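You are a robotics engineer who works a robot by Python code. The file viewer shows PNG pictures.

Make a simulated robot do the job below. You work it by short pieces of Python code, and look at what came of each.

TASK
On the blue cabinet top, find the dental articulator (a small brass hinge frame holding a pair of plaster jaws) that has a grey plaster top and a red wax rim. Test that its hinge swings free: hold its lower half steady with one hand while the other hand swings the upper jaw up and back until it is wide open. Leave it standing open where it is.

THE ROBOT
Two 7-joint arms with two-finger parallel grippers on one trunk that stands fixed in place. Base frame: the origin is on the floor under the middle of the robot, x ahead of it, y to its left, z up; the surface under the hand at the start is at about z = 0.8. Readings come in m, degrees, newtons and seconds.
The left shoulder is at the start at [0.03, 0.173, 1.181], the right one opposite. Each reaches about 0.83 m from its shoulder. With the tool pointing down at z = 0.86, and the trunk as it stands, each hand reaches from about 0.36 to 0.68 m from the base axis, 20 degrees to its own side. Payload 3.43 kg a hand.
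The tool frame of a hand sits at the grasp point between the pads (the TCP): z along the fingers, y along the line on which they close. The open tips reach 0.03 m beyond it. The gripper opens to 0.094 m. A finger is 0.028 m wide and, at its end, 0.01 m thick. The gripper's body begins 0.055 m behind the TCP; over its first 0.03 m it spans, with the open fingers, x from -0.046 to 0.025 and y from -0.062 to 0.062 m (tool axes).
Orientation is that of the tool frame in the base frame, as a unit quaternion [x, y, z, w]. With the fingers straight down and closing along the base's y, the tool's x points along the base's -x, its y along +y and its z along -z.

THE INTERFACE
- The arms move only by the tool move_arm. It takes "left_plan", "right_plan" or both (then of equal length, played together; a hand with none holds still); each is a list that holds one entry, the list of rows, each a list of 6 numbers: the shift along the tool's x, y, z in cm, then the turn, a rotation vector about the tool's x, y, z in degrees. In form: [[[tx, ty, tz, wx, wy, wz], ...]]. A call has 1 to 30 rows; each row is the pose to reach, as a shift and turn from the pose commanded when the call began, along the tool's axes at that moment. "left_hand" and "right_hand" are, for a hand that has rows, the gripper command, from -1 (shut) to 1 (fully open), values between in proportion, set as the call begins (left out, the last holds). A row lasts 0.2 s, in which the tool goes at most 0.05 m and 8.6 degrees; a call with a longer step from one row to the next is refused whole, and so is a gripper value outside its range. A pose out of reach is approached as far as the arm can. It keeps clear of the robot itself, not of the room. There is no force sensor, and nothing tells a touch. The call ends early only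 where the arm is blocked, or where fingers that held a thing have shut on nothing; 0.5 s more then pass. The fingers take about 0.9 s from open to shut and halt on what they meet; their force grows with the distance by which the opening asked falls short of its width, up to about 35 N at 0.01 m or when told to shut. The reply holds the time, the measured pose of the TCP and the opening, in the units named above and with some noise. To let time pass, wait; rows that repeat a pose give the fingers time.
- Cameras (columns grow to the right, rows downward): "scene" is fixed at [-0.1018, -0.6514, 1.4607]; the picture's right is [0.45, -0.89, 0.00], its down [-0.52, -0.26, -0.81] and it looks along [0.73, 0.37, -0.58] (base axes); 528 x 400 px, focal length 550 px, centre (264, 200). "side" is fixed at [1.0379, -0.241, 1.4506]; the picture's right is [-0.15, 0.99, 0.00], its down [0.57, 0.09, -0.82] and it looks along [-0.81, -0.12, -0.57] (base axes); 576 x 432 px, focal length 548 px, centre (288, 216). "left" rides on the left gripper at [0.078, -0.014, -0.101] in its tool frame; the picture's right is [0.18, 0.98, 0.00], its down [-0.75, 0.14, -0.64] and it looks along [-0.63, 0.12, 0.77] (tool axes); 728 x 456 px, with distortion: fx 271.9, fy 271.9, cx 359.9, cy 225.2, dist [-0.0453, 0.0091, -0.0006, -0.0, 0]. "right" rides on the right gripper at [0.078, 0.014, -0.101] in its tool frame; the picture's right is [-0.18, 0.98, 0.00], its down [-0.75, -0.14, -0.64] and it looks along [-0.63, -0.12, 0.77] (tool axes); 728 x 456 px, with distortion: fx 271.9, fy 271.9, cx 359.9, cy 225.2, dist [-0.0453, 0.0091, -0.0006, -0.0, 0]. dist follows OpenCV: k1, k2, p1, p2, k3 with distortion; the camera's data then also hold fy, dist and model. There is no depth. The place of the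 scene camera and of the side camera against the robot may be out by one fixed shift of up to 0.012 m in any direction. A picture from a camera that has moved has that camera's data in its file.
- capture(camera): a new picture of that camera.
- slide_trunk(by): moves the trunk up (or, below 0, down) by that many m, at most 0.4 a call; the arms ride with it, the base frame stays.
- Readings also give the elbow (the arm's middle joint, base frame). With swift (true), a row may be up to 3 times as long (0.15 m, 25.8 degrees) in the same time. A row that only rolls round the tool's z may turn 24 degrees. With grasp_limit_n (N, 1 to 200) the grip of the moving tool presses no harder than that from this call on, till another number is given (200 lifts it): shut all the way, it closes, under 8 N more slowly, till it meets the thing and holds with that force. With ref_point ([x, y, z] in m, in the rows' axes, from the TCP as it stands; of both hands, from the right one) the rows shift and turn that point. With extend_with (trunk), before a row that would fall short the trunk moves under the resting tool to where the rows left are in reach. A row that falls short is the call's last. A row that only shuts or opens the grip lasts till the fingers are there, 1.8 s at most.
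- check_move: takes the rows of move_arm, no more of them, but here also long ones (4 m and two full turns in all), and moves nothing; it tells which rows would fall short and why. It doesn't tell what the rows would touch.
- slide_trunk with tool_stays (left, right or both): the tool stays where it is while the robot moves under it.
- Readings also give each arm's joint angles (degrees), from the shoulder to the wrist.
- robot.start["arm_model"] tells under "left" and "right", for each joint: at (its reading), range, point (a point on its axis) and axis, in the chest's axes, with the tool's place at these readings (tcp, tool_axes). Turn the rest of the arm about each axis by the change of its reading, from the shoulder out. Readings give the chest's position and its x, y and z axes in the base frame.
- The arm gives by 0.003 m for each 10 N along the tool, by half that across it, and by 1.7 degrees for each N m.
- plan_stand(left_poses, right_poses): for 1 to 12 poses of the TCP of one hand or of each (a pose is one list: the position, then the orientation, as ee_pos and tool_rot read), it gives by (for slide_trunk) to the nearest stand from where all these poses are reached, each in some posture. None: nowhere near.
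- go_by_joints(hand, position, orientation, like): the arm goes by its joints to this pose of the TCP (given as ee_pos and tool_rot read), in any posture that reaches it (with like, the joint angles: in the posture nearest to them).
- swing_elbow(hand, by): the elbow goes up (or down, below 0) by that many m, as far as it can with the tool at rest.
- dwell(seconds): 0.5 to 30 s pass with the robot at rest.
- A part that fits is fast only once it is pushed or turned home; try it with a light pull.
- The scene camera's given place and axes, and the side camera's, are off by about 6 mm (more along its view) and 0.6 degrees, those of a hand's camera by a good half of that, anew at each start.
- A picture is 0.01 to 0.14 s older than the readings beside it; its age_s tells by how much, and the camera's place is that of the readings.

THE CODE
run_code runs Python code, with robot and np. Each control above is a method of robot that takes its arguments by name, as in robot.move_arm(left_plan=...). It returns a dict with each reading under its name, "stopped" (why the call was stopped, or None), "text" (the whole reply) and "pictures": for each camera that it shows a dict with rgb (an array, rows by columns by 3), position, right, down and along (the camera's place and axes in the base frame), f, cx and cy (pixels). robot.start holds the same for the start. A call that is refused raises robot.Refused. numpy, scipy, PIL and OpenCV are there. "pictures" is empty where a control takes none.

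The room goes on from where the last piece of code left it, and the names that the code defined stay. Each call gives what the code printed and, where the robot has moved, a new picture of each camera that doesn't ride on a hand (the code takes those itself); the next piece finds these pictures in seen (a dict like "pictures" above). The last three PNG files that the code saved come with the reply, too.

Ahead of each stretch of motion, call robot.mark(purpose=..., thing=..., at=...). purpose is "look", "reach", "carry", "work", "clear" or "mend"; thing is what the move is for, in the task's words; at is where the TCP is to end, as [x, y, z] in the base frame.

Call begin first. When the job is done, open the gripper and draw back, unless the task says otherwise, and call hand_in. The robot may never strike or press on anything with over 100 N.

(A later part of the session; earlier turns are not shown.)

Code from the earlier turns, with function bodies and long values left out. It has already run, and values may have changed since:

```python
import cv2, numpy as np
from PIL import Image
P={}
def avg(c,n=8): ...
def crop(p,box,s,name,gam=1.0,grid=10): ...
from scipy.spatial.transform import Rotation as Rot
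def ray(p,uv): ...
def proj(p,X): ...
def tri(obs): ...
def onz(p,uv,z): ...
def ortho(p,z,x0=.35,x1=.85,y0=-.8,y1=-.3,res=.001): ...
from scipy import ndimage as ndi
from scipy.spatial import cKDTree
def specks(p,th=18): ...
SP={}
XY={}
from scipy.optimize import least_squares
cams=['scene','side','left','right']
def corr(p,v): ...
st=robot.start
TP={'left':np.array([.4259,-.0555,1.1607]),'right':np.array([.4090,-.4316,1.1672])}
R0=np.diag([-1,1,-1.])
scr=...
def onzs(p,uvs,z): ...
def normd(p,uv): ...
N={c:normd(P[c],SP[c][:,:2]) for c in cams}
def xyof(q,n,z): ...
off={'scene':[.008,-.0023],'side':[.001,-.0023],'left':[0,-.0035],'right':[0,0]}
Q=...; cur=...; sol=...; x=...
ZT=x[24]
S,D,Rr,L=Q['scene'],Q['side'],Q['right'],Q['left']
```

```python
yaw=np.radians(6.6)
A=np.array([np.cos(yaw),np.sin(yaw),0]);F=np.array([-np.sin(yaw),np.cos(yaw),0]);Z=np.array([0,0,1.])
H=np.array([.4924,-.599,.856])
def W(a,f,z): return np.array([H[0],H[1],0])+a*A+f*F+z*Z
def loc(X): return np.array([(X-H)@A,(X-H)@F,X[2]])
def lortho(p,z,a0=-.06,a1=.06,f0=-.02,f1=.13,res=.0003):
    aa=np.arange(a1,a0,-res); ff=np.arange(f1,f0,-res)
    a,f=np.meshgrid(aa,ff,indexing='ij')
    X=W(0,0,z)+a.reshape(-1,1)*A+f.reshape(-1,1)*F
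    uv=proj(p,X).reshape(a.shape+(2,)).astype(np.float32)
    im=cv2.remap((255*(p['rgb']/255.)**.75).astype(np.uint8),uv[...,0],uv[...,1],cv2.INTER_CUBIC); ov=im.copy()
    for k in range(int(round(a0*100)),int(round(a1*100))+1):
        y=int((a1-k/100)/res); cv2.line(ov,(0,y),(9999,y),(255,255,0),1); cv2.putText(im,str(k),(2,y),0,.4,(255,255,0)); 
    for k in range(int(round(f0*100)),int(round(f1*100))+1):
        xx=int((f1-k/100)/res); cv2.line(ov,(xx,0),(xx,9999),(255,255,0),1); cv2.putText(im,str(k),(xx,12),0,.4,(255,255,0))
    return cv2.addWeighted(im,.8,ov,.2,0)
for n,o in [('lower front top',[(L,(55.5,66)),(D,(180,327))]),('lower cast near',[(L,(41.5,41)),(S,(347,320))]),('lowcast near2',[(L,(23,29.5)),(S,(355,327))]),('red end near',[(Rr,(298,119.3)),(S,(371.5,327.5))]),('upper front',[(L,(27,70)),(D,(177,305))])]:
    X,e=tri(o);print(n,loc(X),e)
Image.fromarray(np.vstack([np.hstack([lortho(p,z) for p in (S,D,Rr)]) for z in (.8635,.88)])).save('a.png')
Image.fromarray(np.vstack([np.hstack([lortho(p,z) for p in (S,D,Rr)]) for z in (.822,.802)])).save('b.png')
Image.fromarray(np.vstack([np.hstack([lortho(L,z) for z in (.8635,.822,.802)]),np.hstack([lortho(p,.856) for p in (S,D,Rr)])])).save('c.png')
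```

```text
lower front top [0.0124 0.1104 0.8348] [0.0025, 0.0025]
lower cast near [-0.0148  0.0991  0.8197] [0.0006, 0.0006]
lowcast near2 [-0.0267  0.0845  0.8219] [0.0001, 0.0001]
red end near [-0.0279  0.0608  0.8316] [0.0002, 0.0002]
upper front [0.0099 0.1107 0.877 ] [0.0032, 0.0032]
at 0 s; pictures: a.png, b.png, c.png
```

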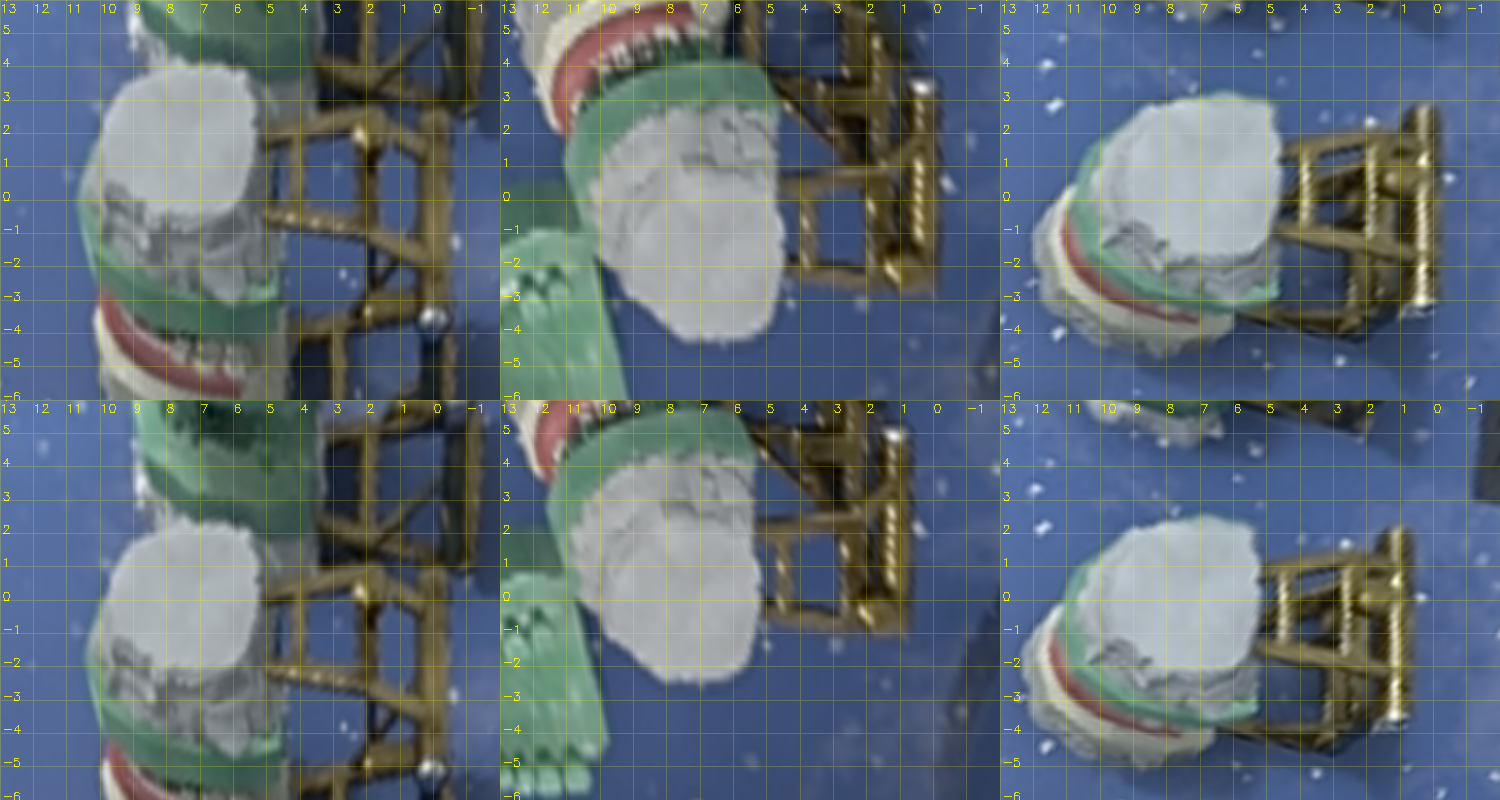

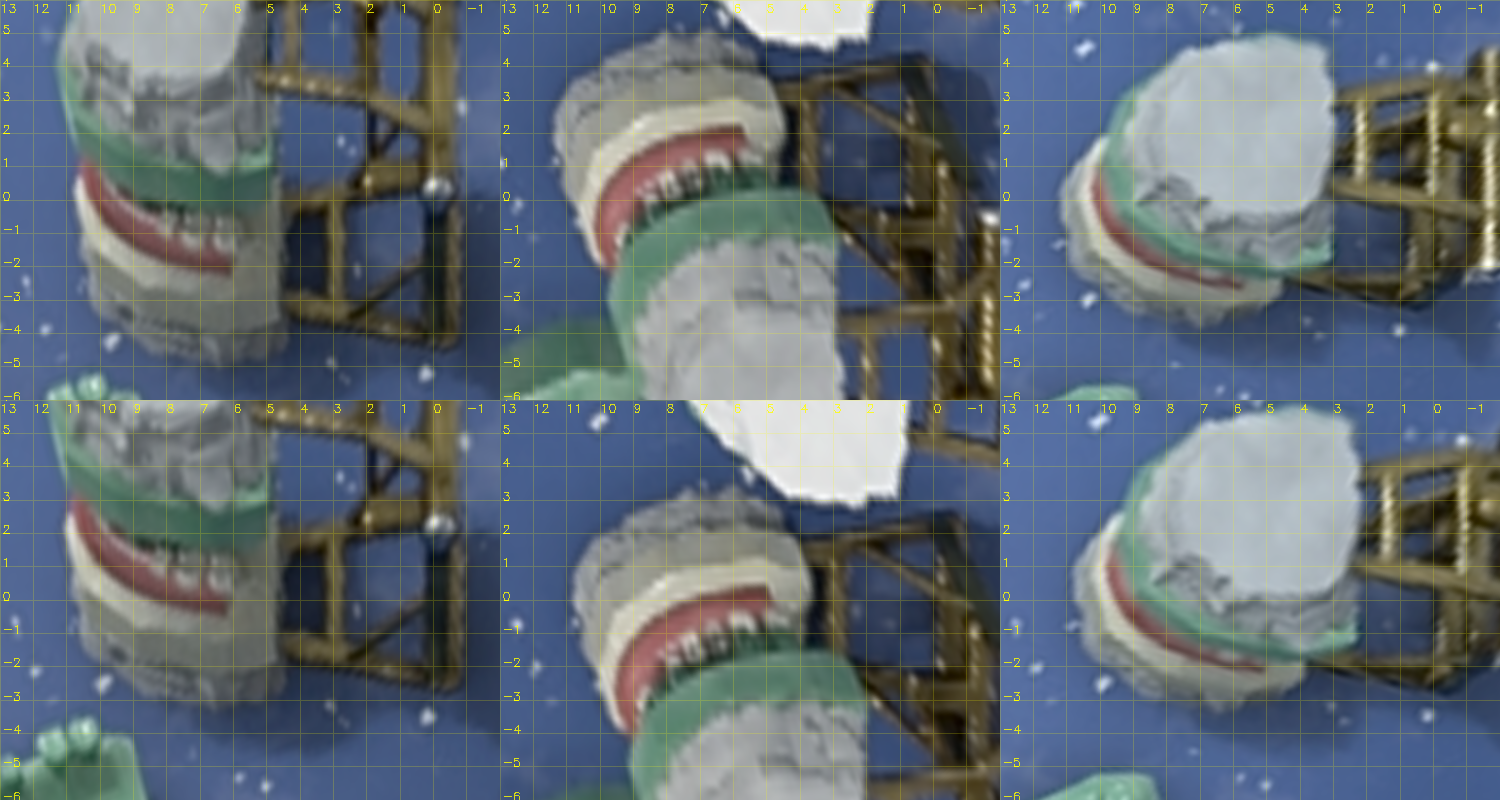

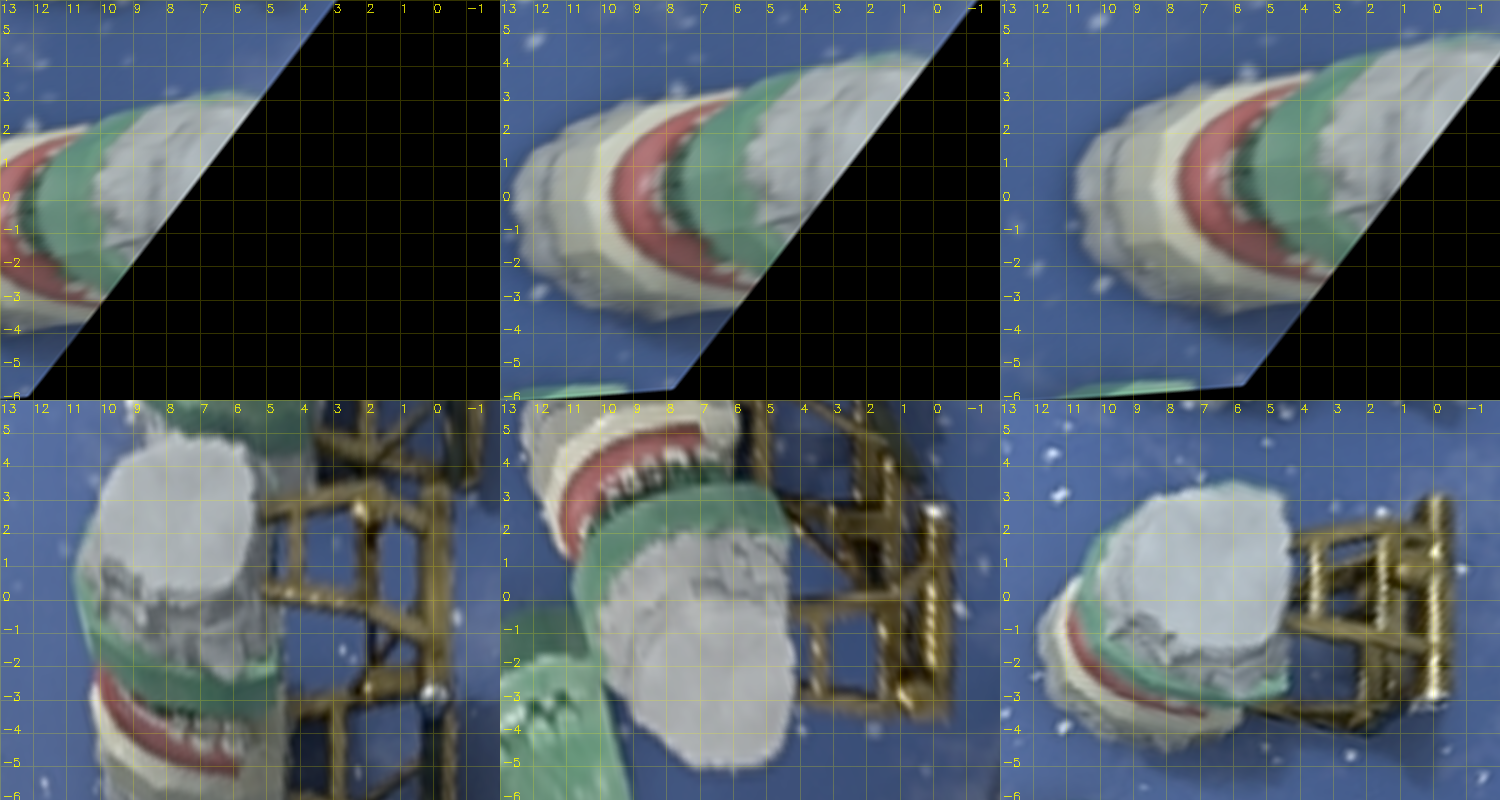

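```python
AM=st['arm_model']
def fk(h,q,cz):
    m=AM[h]; R=np.eye(3); t=np.zeros(3); pts=[]
    for i in range(7):
        ax=np.array(m['axis'][i]); ax=ax/np.linalg.norm(ax); p=np.array(m['point'][i]); pts.append(R@p+t)
        Ri=cv2.Rodrigues(ax*np.radians(q[i]-m['at'][i]))[0]; t=t+R@(p-Ri@p); R=R@Ri
    o=np.array([0,0,cz]); return R@np.array(m['tcp'])+t+o, R@np.array(m['tool_axes']).T, np.array(pts)+o
for e in (2,5,10,15,20,25,30,35,40):
    q=list(AM['left']['at']);q[3]=e; _,_,pts=fk('left',q,0); print(e,np.linalg.norm(pts[5]-pts[1]).round(4),end='; ')
print()
# bowl rim
rim=[(Rr,u) for u in [(95,7),(56,50),(80,117),(130,160),(180,171),(218,148),(222,105),(190,50),(140,16)]]+[(S,u) for u in [(421,390),(430,362),(455,342),(490,336),(520,341)]]+[(D,u) for u in [(123,238),(105,216),(70,211),(30,219),(100,272),(60,288),(20,291)]]
def rb(v): return [np.linalg.norm(onz(p,u,v[2])[:2]-v[:2])-v[3] for p,u in rim]
s=least_squares(rb,[.4,-.75,.87,.11]);print('bowl',s.x,s.fun,loc(s.x[:3]));BOWL=s.x
def frame(z,xh):
    z=z/np.linalg.norm(z); x=xh-z*(xh@z); x/=np.linalg.norm(x); return np.stack([x,np.cross(z,x),z],1)
def pose(p,R): return list(map(float,p))+list(map(float,Rot.from_matrix(R).as_quat()))
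def leftpose(yw,phi,d,zt=.818):
    yw,phi=np.radians([yw,phi]); dh=np.sin(yw)*A-np.cos(yw)*F; R=frame(np.cos(phi)*dh-np.sin(phi)*Z,Z)
    return W(0,.074,zt)+d*dh-.03*R[:,2],R
for yw in (26,18,10):
  for d in (-.01,-.005,0,.005,.01):
    p,R=leftpose(yw,18,d); w=p-.205*R[:,2]
    r=robot.plan_stand(left_poses=[pose(p,R)]); print(yw,d,np.linalg.norm(w[:2]-[.03,.1734]).round(4),r['text'][:200])
crop(P['scene'],(220,0,380,170),6,'a.png',.6)
crop(P['side'],(140,0,290,135),7,'b.png',.6)
```

```text
2 0.6212; 5 0.6225; 10 0.6239; 15 0.624; 20 0.6229; 25 0.6207; 30 0.6173; 35 0.6127; 40 0.6069; 
bowl [ 0.3807 -0.7394  0.8712  0.1097] [-0.0003 -0.0022  0.0002  0.0017 -0.0011  0.      0.0029  0.0023 -0.0004
 -0.0016 -0.0026 -0.0018  0.0002  0.0014  0.0008 -0.0004 -0.0006  0.002
  0.0023 -0.0012 -0.0017] [-0.1271 -0.1267  0.8712]
26 -0.01 0.5999 by: None
26 -0.005 0.6049 by: None
26 0 0.6099 by: None
26 0.005 0.6149 by: None
26 0.01 0.6199 by: None
18 -0.01 0.6033 by: None
18 -0.005 0.6082 by: None
18 0 0.6131 by: None
18 0.005 0.618 by: None
18 0.01 0.6229 by: None
10 -0.01 0.6129 by: None
10 -0.005 0.6175 by: None
10 0 0.6222 by: None
10 0.005 0.6268 by: None
10 0.01 0.6314 by: None
at 0 s; pictures: scene, side, a.png, b.png
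```

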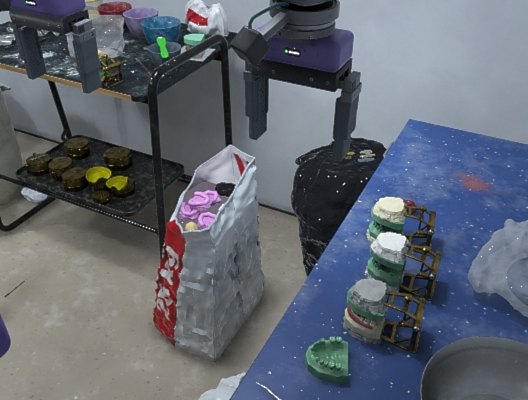

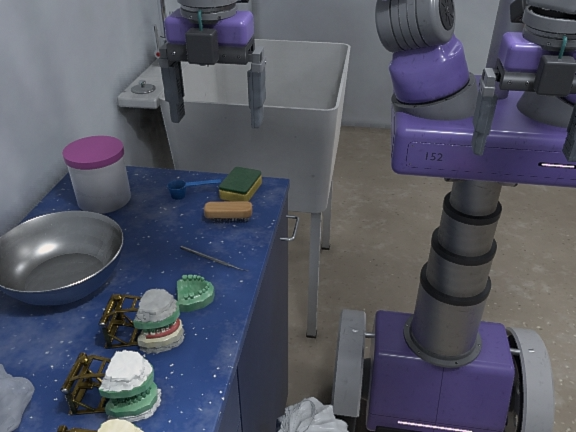

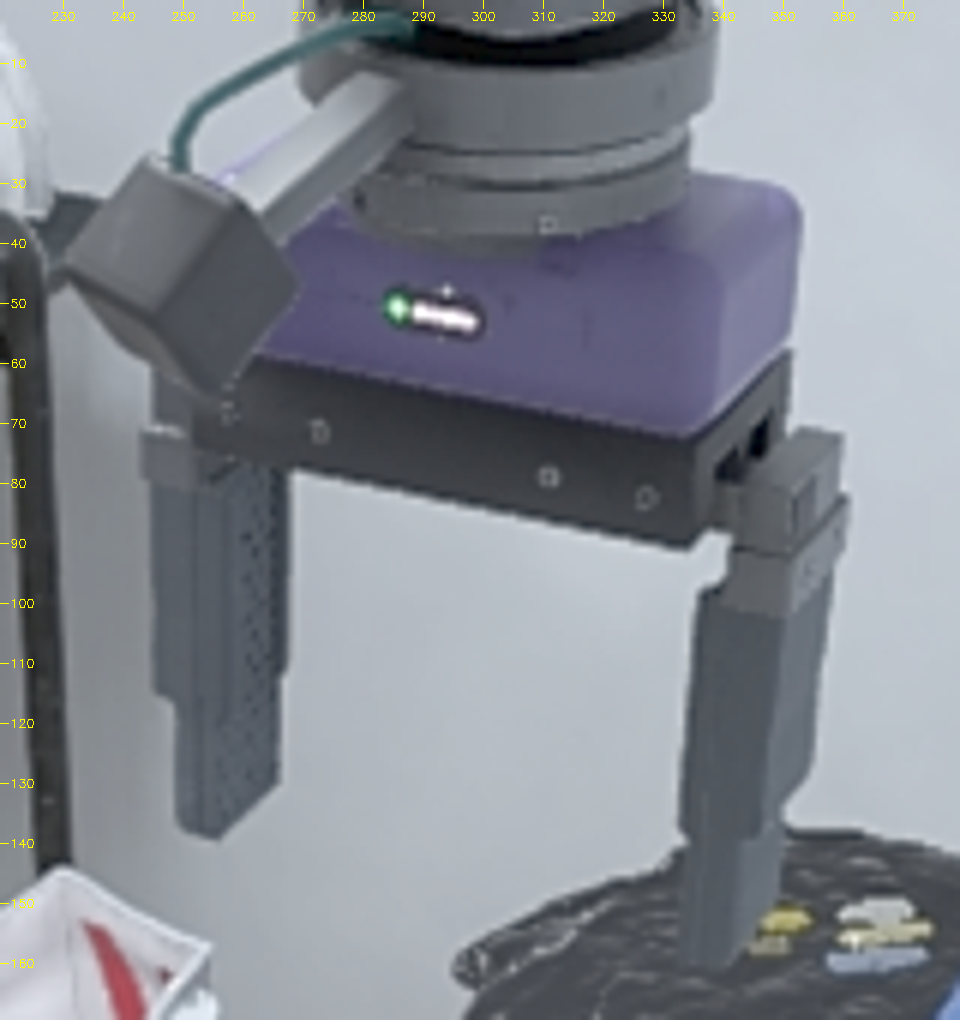

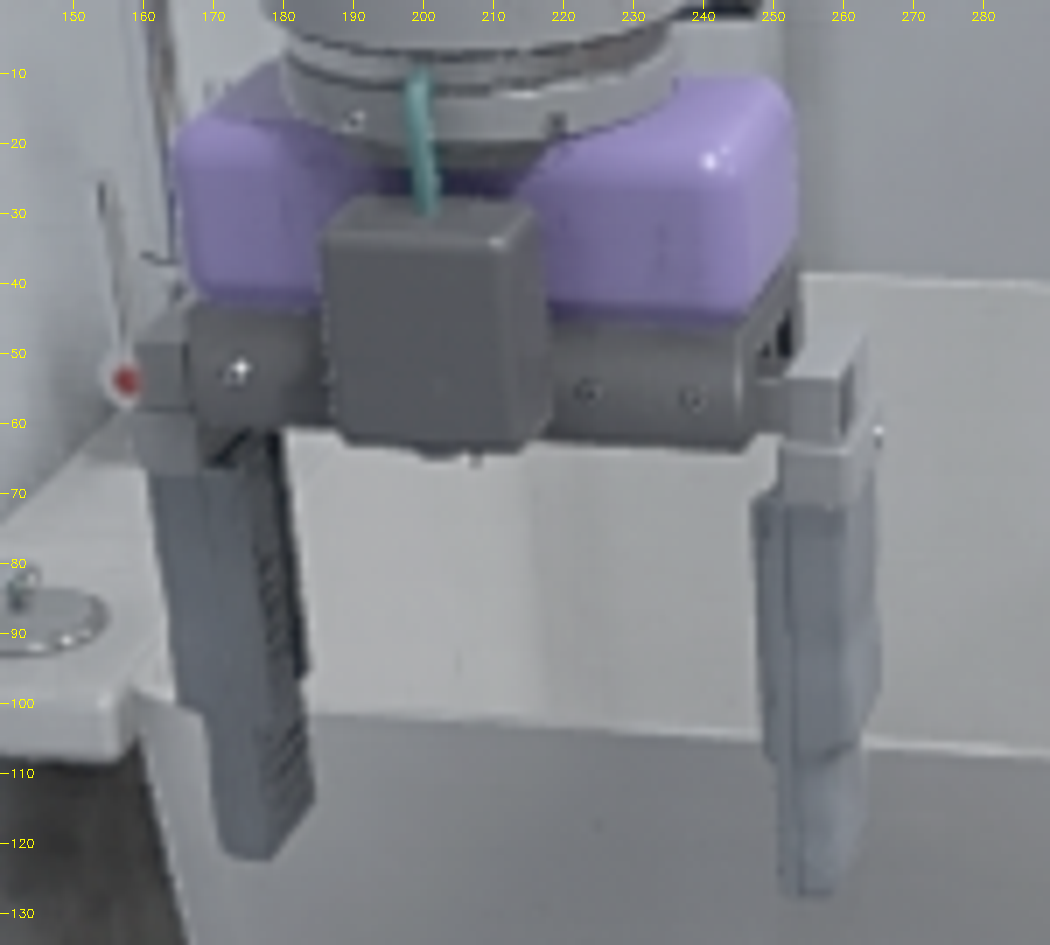

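```python
import time
def cur(h,r=None):
    r=r or robot.capture(camera='scene'); return np.array(r[h+'_ee_pos']),Rot.from_quat(r[h+'_tool_rot']).as_matrix()
print(robot.capture(camera='scene').keys())
def rows(p0,R0_,poses): return [list(map(float,np.r_[100*R0_.T@(p-p0),np.degrees(Rot.from_matrix(R0_.T@R).as_rotvec())])) for p,R in poses]
t=time.time()
p,R=leftpose(26,18,-.005)
print(robot.check_move(left_plan=[rows(TP['left'],R0,[(p,R)])])['text'],time.time()-t)
for d in (-.02,-.03,-.045,-.06,-.09,-.13):
    p,R=leftpose(26,20,d); w=p-.205*R[:,2]
    r=robot.plan_stand(left_poses=[pose(p,R)]); print(d,p,np.linalg.norm(w[:2]-[.03,.1734]).round(4),r['text'][:200])
def ik(h,p,R,cz,q0):
    lo,hi=np.array(AM[h]['range']).T; q0=np.clip(q0,lo+1,hi-1)
    def f(q):
        pp,RR,_=fk(h,q,cz); return np.r_[(pp-p)*1000,cv2.Rodrigues(RR.T@R)[0].ravel()*300,(q-q0)*.003]
    s=least_squares(f,q0,bounds=(lo,hi)); return s.x,np.linalg.norm(s.fun[:6])
p,R=leftpose(26,18,-.005)
for cz in (.885,.92,.96,1.0):
    q,e=ik('left',p,R,cz,np.array(AM['left']['at'])); print(cz,q.round(1),e,fk('left',q,cz)[2][3])
```

```text
dict_keys(['stopped', 'text', 'taken', 'pictures'])
left hand would fall short: row 1 (row 1: joint 2 at its end (1 is at the shoulder); short by 0.069 m and 16.0 degrees; the last pose is in reach with the trunk moved by -0.15 m; with extend_with the robot looks for a place from which the rows are in reach) 0.7335214614868164
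-0.02 [ 0.4579 -0.4849  0.8283] 0.5925 by: None
-0.03 [ 0.4525 -0.4765  0.8283] 0.5825 by: -0.2
-0.045 [ 0.4445 -0.4638  0.8283] 0.5675 by: -0.2
-0.06 [ 0.4364 -0.4512  0.8283] 0.5525 by: -0.2
-0.09 [ 0.4202 -0.4259  0.8283] 0.5225 by: -0.2
-0.13 [ 0.3987 -0.3922  0.8283] 0.4825 by: -0.2
0.885 [-43.8  89.8  34.1  41.6  58.  -15.5  77.4] 0.0006668263911230035 [ 0.2491 -0.0593  0.9402]
0.92 [-41.6  94.3  38.9  41.1  46.  -16.5  83. ] 0.0005242009295039694 [ 0.254  -0.0593  0.9498]
0.96 [-42.7  98.   34.   38.5  34.9 -14.5  97.6] 0.0005686482131435623 [ 0.2483 -0.0664  0.9687]
1.0 [-46.7 102.   20.9  33.   21.1 -11.2 124.3] 0.0008352206993860853 [ 0.2324 -0.0797  0.9865]
at 0 s; pictures: scene, side
```

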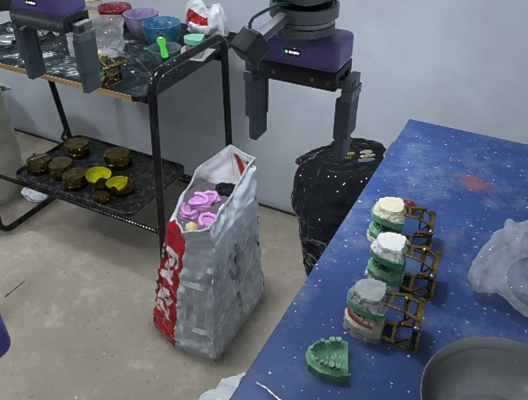

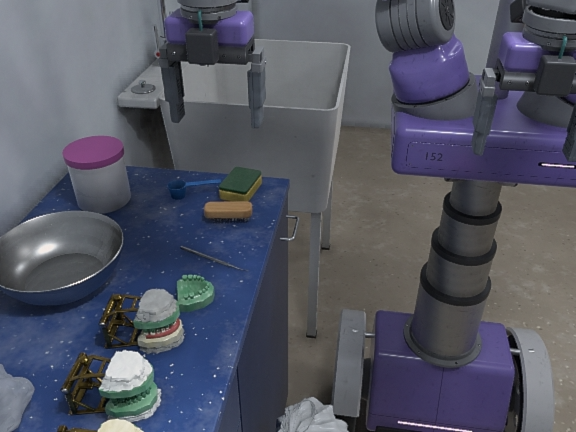

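```python
def box(x,y,z): 
    b=np.array([x,y,z],float); return (b.mean(1),np.eye(3),np.abs(b[:,1]-b[:,0])/2)
def gmodel(h,o):
    s=1 if h=='right' else -1; B={}
    for k,g in (('p',1),('m',-1)):
        B['tip'+k]=box((-.012,.012),(g*o/2,g*(o/2+.010)),(.0,.03))
        B['fin'+k]=box((-.015,.015),(g*o/2,g*(o/2+.015)),(-.07,.004))
    B['body']=box((-.025,.025),(-.048,.048),(-.107,-.055))
    B['box']=box((-.046,-.02),(-.017,.017),(-.1,-.063))
    B['flange']=box((-.034,.034),(-.034,.034),(-.15,-.107))
    B['wrist']=box((-.045,.045),(-.045,.045),(-.25,-.15))
    M=np.array([[-.18*s,.98,0],[-.75,-.14*s,-.64],[-.63,-.12*s,.77]]).T; U,_,Vt=np.linalg.svd(M);M=U@Vt
    B['cam']=(np.array([.078,.014*s,-.101])-.012*M[:,2],M,np.array([.014,.014,.014]))
    return B
def place(B,p,R): return {k:(p+R@c,R@M,e) for k,(c,M,e) in B.items()}
CS=np.array([[i,j,k] for i in(-1,1) for j in(-1,1) for k in(-1,1)]); ED=[(i,j) for i in range(8) for j in range(i) if np.abs(CS[i]-CS[j]).sum()==2]
def overlay(p,bx,s,Bs,name,gam=.7,pts=None):
    im=crop(p,bx,s,None,gam,grid=20 if s<6 else 10)
    for B,col in zip(Bs,[(255,60,60),(0,255,0),(0,255,255)]):
        for c,M,e in B.values():
            X=c+(CS*e)@M.T
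            if ((X-p['position'])@p['along']).min()<.02: continue
            uv=(proj(p,X)-bx[:2]+.5)*s
            for i,j in ED: cv2.line(im,tuple(map(int,uv[i])),tuple(map(int,uv[j])),col,1,cv2.LINE_AA)
    if pts is not None:
        for uv in (proj(p,pts)-bx[:2]+.5)*s: cv2.circle(im,tuple(map(int,uv)),2,(255,0,255),-1)
    if name: Image.fromarray(im).save(name)
    return im
G=place(gmodel('right',.094),TP['right'],R0)
overlay(S,(220,0,380,170),6,[G],'a.png');overlay(D,(140,0,290,135),7,[G],'b.png')
_=overlay(Rr,(120,120,620,400),3,[{k:G[k] for k in('tipp','tipm','finp','finm')}],'c.png')
```

```text
at 0 s; pictures: a.png, b.png, c.png
```

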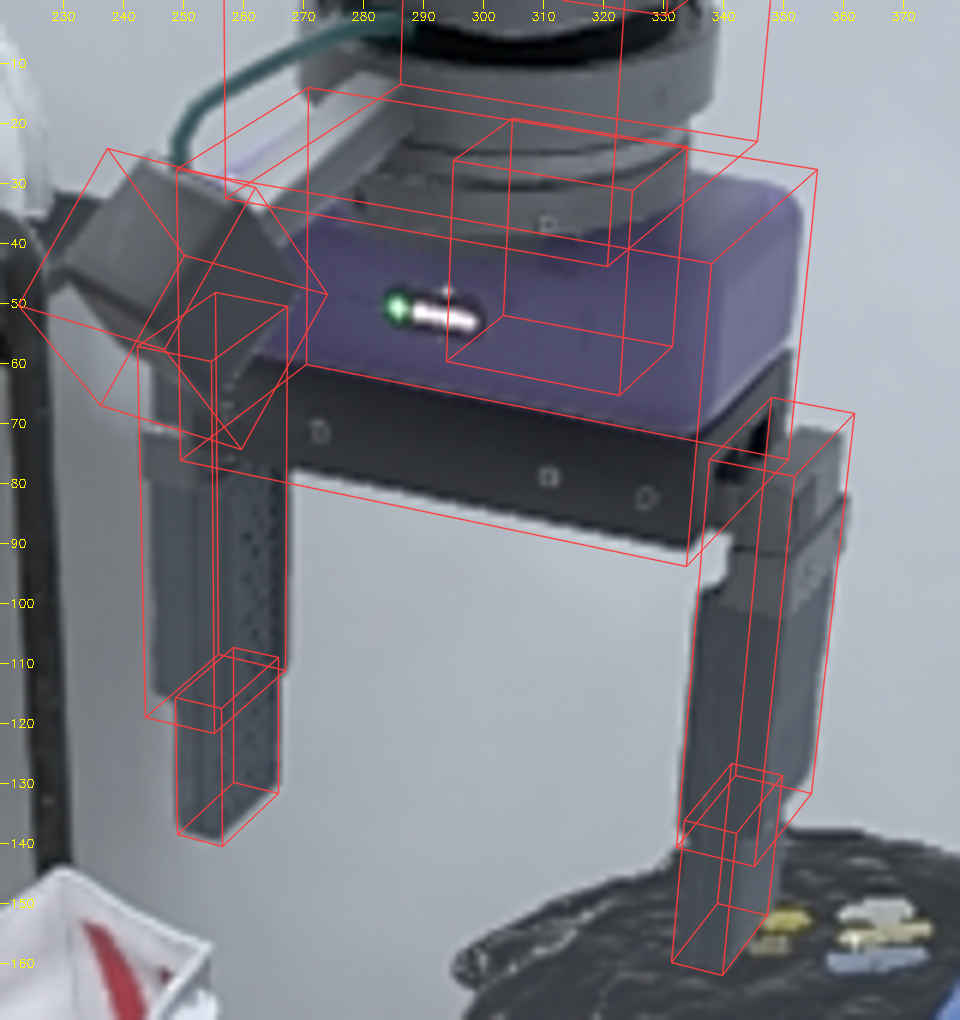

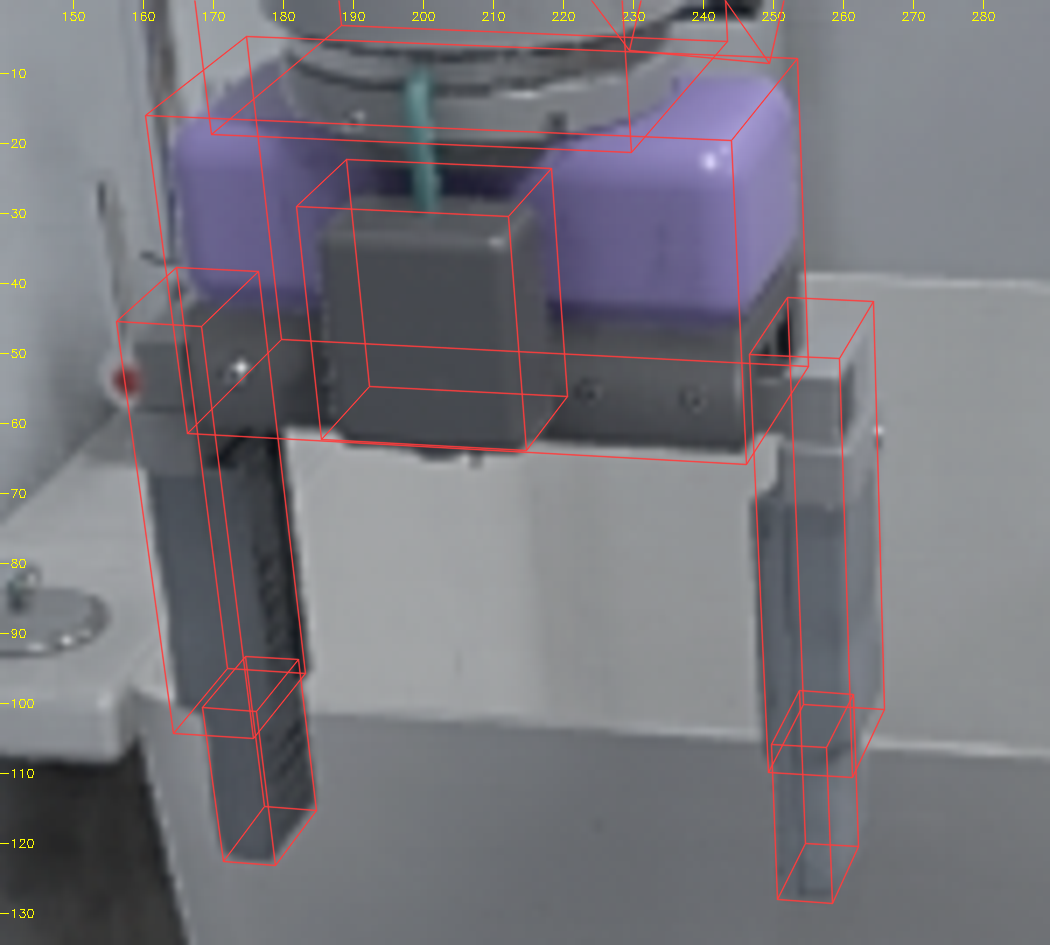

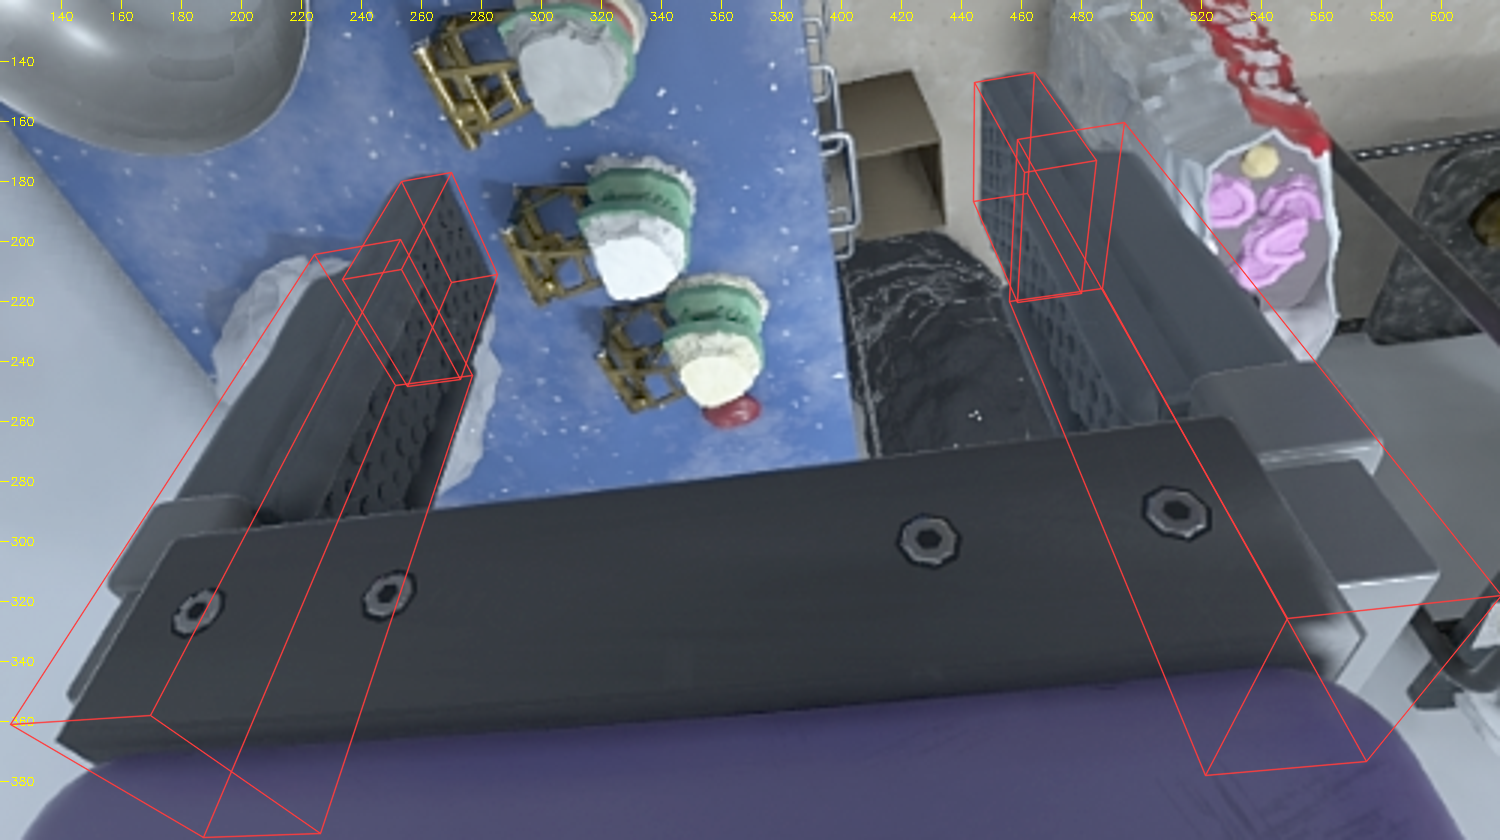

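```python
for n,o in [('near arm@plaster',[(S,(384,303.5)),(Rr,(292,141))]),('near knee',[(S,(405,311.3)),(Rr,(275,143))]),('near rung',[(S,(390.5,305.3)),(Rr,(287,141.7))]),('far knee',[(S,(409,295)),(Rr,(283,162)),(D,(115,311))]),('far rung',[(S,(393,293.3)),(Rr,(294,156.5)),(D,(132.5,310))])]:
    X,e=tri(o);print(n,loc(X),e)
def seg(a,b,n=None):
    a,b=np.array(a,float),np.array(b,float); n=n or max(2,int(np.linalg.norm(a-b)/.003)+1); return np.linspace(a,b,n)
def poly(pts,zs):
    o=np.vstack([seg(pts[i-1],pts[i]) for i in range(len(pts))]); return np.vstack([np.c_[o,np.full(len(o),z)] for z in zs])
def Wn(l): return W(0,0,0)+l@np.stack([A,F,Z])
half=[(0,.106),(.015,.100),(.027,.085),(.031,.064),(.028,.047)]
OUT=np.array(half+[(-a,f) for a,f in half[:0:-1]])
UP_cast=Wn(np.vstack([poly(OUT,[.852,.858,.8635]),poly((OUT-[0,.074])*.92+[0,.074],[.869]),poly((OUT-[0,.074])*.78+[0,.074],[.88])]))
UP_arm=Wn(np.vstack([seg((s*.018+da,.003,.858+dz),(s*.014+da,.02,.869+dz)) for s in(-1,1) for da in(-.002,.002) for dz in(-.002,.002)]+[seg((s*.014+da,.02,.869+dz),(s*.011+da,.052,.870+dz)) for s in(-1,1) for da in(-.002,.002) for dz in(-.002,.002)]))
LO=Wn(np.vstack([poly(OUT,[.803,.812,.822]),poly((OUT-[0,.074])*.88+[0,.074],[.832]),poly((OUT-[0,.074])*.78+[0,.074],[.84])]))
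FR=Wn(np.vstack([seg((s*.03,f,.802),(s*.03,f,.86)) for s in(-1,1) for f in(-.005,.005)]+[seg((-.03,f,.858),(.03,f,.858)) for f in(-.005,.005)]+[seg((0,.023,.83),(0,.023,.845))]))
loose=np.array([onz(Rr,u,.816)[:2] for u in [(284,58),(290,50),(307,41.5),(322,43),(331,54),(334,65),(330,79),(318,91),(309,94)]])
LOOSE=np.vstack([poly(loose,[.803,.81,.818]),poly((loose-loose.mean(0))*.75+loose.mean(0),[.83])])
print('loose',np.array([loc(np.r_[q,0])[:2] for q in loose]))
wh=np.array([onz(Rr,u,.803)[:2] for u in [(292,181),(315,175),(325,172),(337,172),(346,176),(351,184)]]); print('white',np.array([loc(np.r_[q,0])[:2] for q in wh]))
WHITE=poly(wh,np.arange(.803,.885,.008))
tt=np.linspace(0,2*np.pi,240); BW=np.c_[BOWL[0]+.112*np.cos(tt),BOWL[1]+.112*np.sin(tt),np.full(240,.873)]
def sdf(b,X):
    c,M,e=b; q=np.abs((X-c)@M)-e; return (np.linalg.norm(np.maximum(q,0),axis=1)+np.minimum(q.max(1),0)).min()
def clr(B,X,skip=()):
    d={k:sdf(b,X) for k,b in B.items() if k not in skip}; k=min(d,key=d.get); return round(1000*d[k],1),k
def bpts(b):
    c,M,e=b; X=c+(CS*e)@M.T; return np.vstack([seg(X[i],X[j],12) for i,j in ED])
def clr2(B1,B2):
    o=[(min(sdf(b1,p2),sdf(b2,p1)),k1,k2) for k1,b1,p1 in [(k,b,bpts(b)) for k,b in B1.items()] for k2,b2,p2 in [(k,b,bpts(b)) for k,b in B2.items()]]
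    m=min(o); return round(1000*m[0],1),m[1],m[2]
def low(B):
    d={k:(c+(CS*e)@M.T)[:,2].min()-ZT for k,(c,M,e) in B.items()};k=min(d,key=d.get);return round(1000*d[k],1),k
def swing(p,R,th):
    Rs=Rot.from_rotvec(A*np.radians(th)).as_matrix(); return H+Rs@(p-H),Rs@R
def swp(X,th): return H+(X-H)@Rot.from_rotvec(A*np.radians(th)).as_matrix().T
for yw in(26,20,15,10):
  for phi,zt in((15,.822),(18,.819),(22,.817)):
    p,R=leftpose(yw,phi,0.0,zt); w=p-.205*R[:,2]; B=place(gmodel('left',.08),p,R)
    print(yw,phi,np.linalg.norm(w[:2]-[.03,.1734]).round(4),'table',low(B),'loose',clr(B,LOOSE),'lo',clr(B,LO),'up',min(clr(place(gmodel('left',.064),p,R),swp(UP_cast,t)) for t in(0,10,20,30,40)))
```

```text
near arm@plaster [-0.0103  0.0501  0.869 ] [0.0002, 0.0002]
near knee [-0.0132  0.0204  0.8657] [0.0016, 0.0016]
near rung [-0.0109  0.0412  0.8686] [0.0007, 0.0007]
far knee [0.017  0.0193 0.871 ] [0.0007, 0.0017, 0.001]
far rung [0.0132 0.0422 0.8706] [0.0008, 0.0003, 0.0008]
loose [[-0.1113  0.0747]
 [-0.1178  0.0875]
 [-0.1198  0.1149]
 [-0.1117  0.1343]
 [-0.0952  0.1416]
 [-0.0807  0.1407]
 [-0.0648  0.1283]
 [-0.0545  0.1044]
 [-0.0547  0.0893]]
white [[ 0.0855 -0.0119]
 [ 0.0867  0.0369]
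 [ 0.0864  0.0579]
 [ 0.0933  0.08  ]
 [ 0.1067  0.0936]
 [ 0.1266  0.0972]]
26 15 0.6064 table (np.float64(-0.3), 'box') loose (np.float64(-7.2), 'finp') lo (np.float64(6.2), 'tipp') up (np.float64(12.1), 'finm')
26 18 0.6099 table (np.float64(2.1), 'box') loose (np.float64(-7.2), 'finp') lo (np.float64(5.9), 'tipp') up (np.float64(13.3), 'finm')
26 22 0.6155 table (np.float64(3.9), 'tipp') loose (np.float64(-7.2), 'finp') lo (np.float64(5.8), 'tipp') up (np.float64(13.2), 'finm')
20 15 0.6083 table (np.float64(-0.3), 'box') loose (np.float64(-6.5), 'finp') lo (np.float64(7.2), 'tipp') up (np.float64(12.7), 'finm')
20 18 0.6118 table (np.float64(2.1), 'box') loose (np.float64(-6.5), 'finp') lo (np.float64(6.9), 'tipp') up (np.float64(13.8), 'finm')
20 22 0.6173 table (np.float64(3.9), 'tipp') loose (np.float64(-6.5), 'finp') lo (np.float64(6.9), 'tipp') up (np.float64(13.6), 'finm')
15 15 0.6125 table (np.float64(-0.3), 'box') loose (np.float64(-2.9), 'finp') lo (np.float64(7.6), 'tipp') up (np.float64(12.9), 'finp')
15 18 0.6158 table (np.float64(2.1), 'box') loose (np.float64(-4.0), 'finp') lo (np.float64(7.5), 'tipp') up (np.float64(14.0), 'finp')
15 22 0.6213 table (np.float64(3.9), 'tipp') loose (np.float64(-3.9), 'finp') lo (np.float64(7.5), 'tipp') up (np.float64(14.0), 'finp')
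10 15 0.6189 table (np.float64(-0.3), 'box') loose (np.float64(-2.5), 'finp') lo (np.float64(8.9), 'tipp') up (np.float64(12.8), 'finp')
10 18 0.6222 table (np.float64(2.1), 'box') loose (np.float64(-3.7), 'finp') lo (np.float64(8.4), 'tipp') up (np.float64(13.7), 'finp')
10 22 0.6274 table (np.float64(3.9), 'tipp') loose (np.float64(-3.4), 'finp') lo (np.float64(8.1), 'tipp') up (np.float64(13.7), 'finp')
at 0 s; pictures: none, as the robot has not moved
```

```python
Image.fromarray(np.vstack([np.hstack([lortho(p,z,-.13,-.01,.03,.16) for p in (S,D,Rr)]) for z in (.817,.826)])).save('a.png')
def leftpose(yw,phi,d,zt=.818,roll=0,lat=0):
    yw,phi=np.radians([yw,phi]); dh=np.sin(yw)*A-np.cos(yw)*F; R=frame(np.cos(phi)*dh-np.sin(phi)*Z,Z)@Rot.from_rotvec([0,0,-np.radians(roll)]).as_matrix()
    return W(0,.074,zt)+d*dh-.03*R[:,2]+lat*R[:,1],R
def rightpose(beta,yw,at,zt,roll=0,fc=.0765):
    b,y=np.radians([beta,yw]); dh=np.cos(y)*A-np.sin(y)*F; R=frame(np.cos(b)*dh-np.sin(b)*Z,Z)@Rot.from_rotvec([0,0,np.radians(roll)]).as_matrix()
    return W(at,fc,zt)-.03*R[:,2],R
for yw,phi,d,zt,ro in [(14,17,0,.823,0),(14,17,0,.823,6),(12,16,-.002,.823,0),(12,16,-.002,.823,6),(10,15,-.002,.825,0),(8,15,-.003,.825,0),(18,20,0,.823,6),(18,20,0,.821,10)]:
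    p,R=leftpose(yw,phi,d,zt,ro); w=p-.205*R[:,2]; B=place(gmodel('left',.072),p,R)
    print((yw,phi,d,zt,ro),np.linalg.norm(w[:2]-[.03,.1734]).round(4),'table',*low(B),'loose',*clr(B,LOOSE),'lo',*clr(B,LO), robot.check_move(left_plan=[rows(TP['left'],R0,[(p,R)])])['text'][100:190])
BL=place(gmodel('left',.062),*leftpose(14,17,0,.823,4))
for be,zt in ((15,.849),(20,.847),(25,.845),(30,.843),(35,.841)):
  for yw in (0,):
    p,R=rightpose(be,yw,-.002,zt); B=place(gmodel('right',.074),p,R)
    print(be,yw,'arm',*clr(place(gmodel('right',.059),p,R),UP_arm),'lo',*clr(place(gmodel('right',.059),p,R),LO),'loose',*clr(B,LOOSE),'left',*clr2(B,BL))
    for th in (0,15,30,45,90,105,120,135):
        pp,RR=swing(p,R,th); B=place(gmodel('right',.059),pp,RR)
        print('    ',th,'left',*clr2(B,BL),'bowl',*clr(B,BW),'reach',np.linalg.norm(pp-.205*RR[:,2]-[.03,-.1734,.92]).round(3))
```

```text
(14, 17, 0, 0.823, 0) 0.6158 table 4.3 box loose -1.2 finp lo 4.2 tipp m and 18.0 degrees; the last pose is in reach with the trunk moved by -0.2 m; with extend_
(14, 17, 0, 0.823, 6) 0.6158 table 2.8 box loose 1.6 finp lo 4.4 tipp m and 18.0 degrees; the last pose is in reach with the trunk moved by -0.2 m; with extend_
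(12, 16, -0.002, 0.823, 0) 0.6152 table 2.5 box loose -1.7 finp lo 5.5 tipp m and 18.0 degrees; the last pose is in reach with the trunk moved by -0.2 m; with extend_
(12, 16, -0.002, 0.823, 6) 0.6152 table 1.0 box loose 2.7 finp lo 5.7 tipp m and 19.0 degrees; the last pose is in reach with the trunk moved by -0.2 m; with extend_
(10, 15, -0.002, 0.825, 0) 0.6171 table 2.7 box loose -0.1 finp lo 6.1 tipp m and 19.0 degrees; the last pose is in reach with the trunk moved by -0.2 m; with extend_
(8, 15, -0.003, 0.825, 0) 0.6194 table 2.7 box loose -0.0 finp lo 6.8 tipp m and 20.0 degrees; no clear posture reaches the last pose from here; with extend_with the
(18, 20, 0, 0.823, 6) 0.6157 table 5.3 tipm loose -0.2 finp lo 3.7 tipp  and 16.0 degrees; the last pose is in reach with the trunk moved by -0.2 m; with extend_w
(18, 20, 0, 0.821, 10) 0.6157 table 0.5 tipm loose 0.4 finp lo 3.8 tipp m and 16.0 degrees; the last pose is in reach with the trunk moved by -0.2 m; with extend_
15 0 arm 2.8 tipp lo 5.9 tipp loose -0.7 box left -6.1 finm finp
     0 left -7.3 finm finp bowl 43.2 body reach 0.439
     15 left 16.2 finm body bowl 38.3 body reach 0.454
     30 left 32.3 finp tipp bowl 32.7 body reach 0.473
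     45 left 41.7 finp tipp bowl 26.8 body reach 0.495
     90 left 68.4 finp tipp bowl 11.5 body reach 0.56
     105 left 76.4 finp tipp bowl -10.3 wrist reach 0.577
     120 left 83.4 finp tipp bowl -29.2 wrist reach 0.59
     135 left 89.2 finp tipp bowl -41.5 wrist reach 0.598
20 0 arm 3.2 tipp lo 4.9 tipp loose 5.7 box left -6.1 finm finp
     0 left -7.1 finm finp bowl 43.2 body reach 0.441
     15 left 17.6 finm finp bowl 38.3 body reach 0.461
     30 left 32.7 finp tipp bowl 32.7 body reach 0.485
     45 left 42.2 finp tipp bowl 26.8 body reach 0.51
     90 left 68.8 finp tipp bowl 11.5 body reach 0.579
     105 left 76.7 finp tipp bowl -14.7 wrist reach 0.595
     120 left 83.6 finp tipp bowl -31.6 wrist reach 0.607
     135 left 89.3 finp tipp bowl -32.5 wrist reach 0.613
25 0 arm 3.3 tipp lo 4.0 tipp loose 12.6 box left -5.8 finm finp
     0 left -6.9 finm finp bowl 43.2 body reach 0.445
     15 left 18.1 finm finp bowl 38.3 body reach 0.469
     30 left 32.8 tipp tipp bowl 32.7 body reach 0.497
     45 left 42.3 tipp tipp bowl 26.8 body reach 0.525
     90 left 69.1 finp tipp bowl 11.5 body reach 0.597
     105 left 77.0 finp tipp bowl -14.7 wrist reach 0.613
     120 left 83.8 finp tipp bowl -28.3 wrist reach 0.624
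     135 left 89.4 finp tipp bowl -21.8 wrist reach 0.628
30 0 arm 2.7 finp lo 3.4 tipp loose 19.7 box left -5.0 finm finp
     0 left -5.6 finm finp bowl 44.1 body reach 0.451
     15 left 18.6 finm finp bowl 38.8 body reach 0.479
     30 left 31.6 tipp tipp bowl 33.1 body reach 0.509
     45 left 40.7 tipp tipp bowl 27.2 body reach 0.54
     90 left 69.5 finp tipp bowl 11.5 body reach 0.616
     105 left 77.3 finp tipp bowl -14.7 wrist reach 0.631
     120 left 84.0 finp tipp bowl -20.1 wrist reach 0.64
     135 left 89.5 finp tipp bowl -11.4 wrist reach 0.643
35 0 arm 0.4 finp lo 3.2 tipp loose 26.7 box left -5.0 finm finp
     0 left -4.5 finm finp bowl 45.7 body reach 0.457
     15 left 19.2 finm finp bowl 40.3 body reach 0.489
     30 left 30.2 tipp tipp bowl 34.4 body reach 0.523
     45 left 39.0 tipp tipp bowl 28.3 body reach 0.556
     90 left 70.0 finp tipp bowl 11.5 body reach 0.634
     105 left 77.6 finp tipp bowl -12.7 wrist reach 0.649
     120 left 84.2 finp tipp bowl -13.2 wrist reach 0.657
     135 left 89.6 finp tipp bowl -7.1 finp reach 0.658
at 0 s; pictures: scene, side, a.png
```

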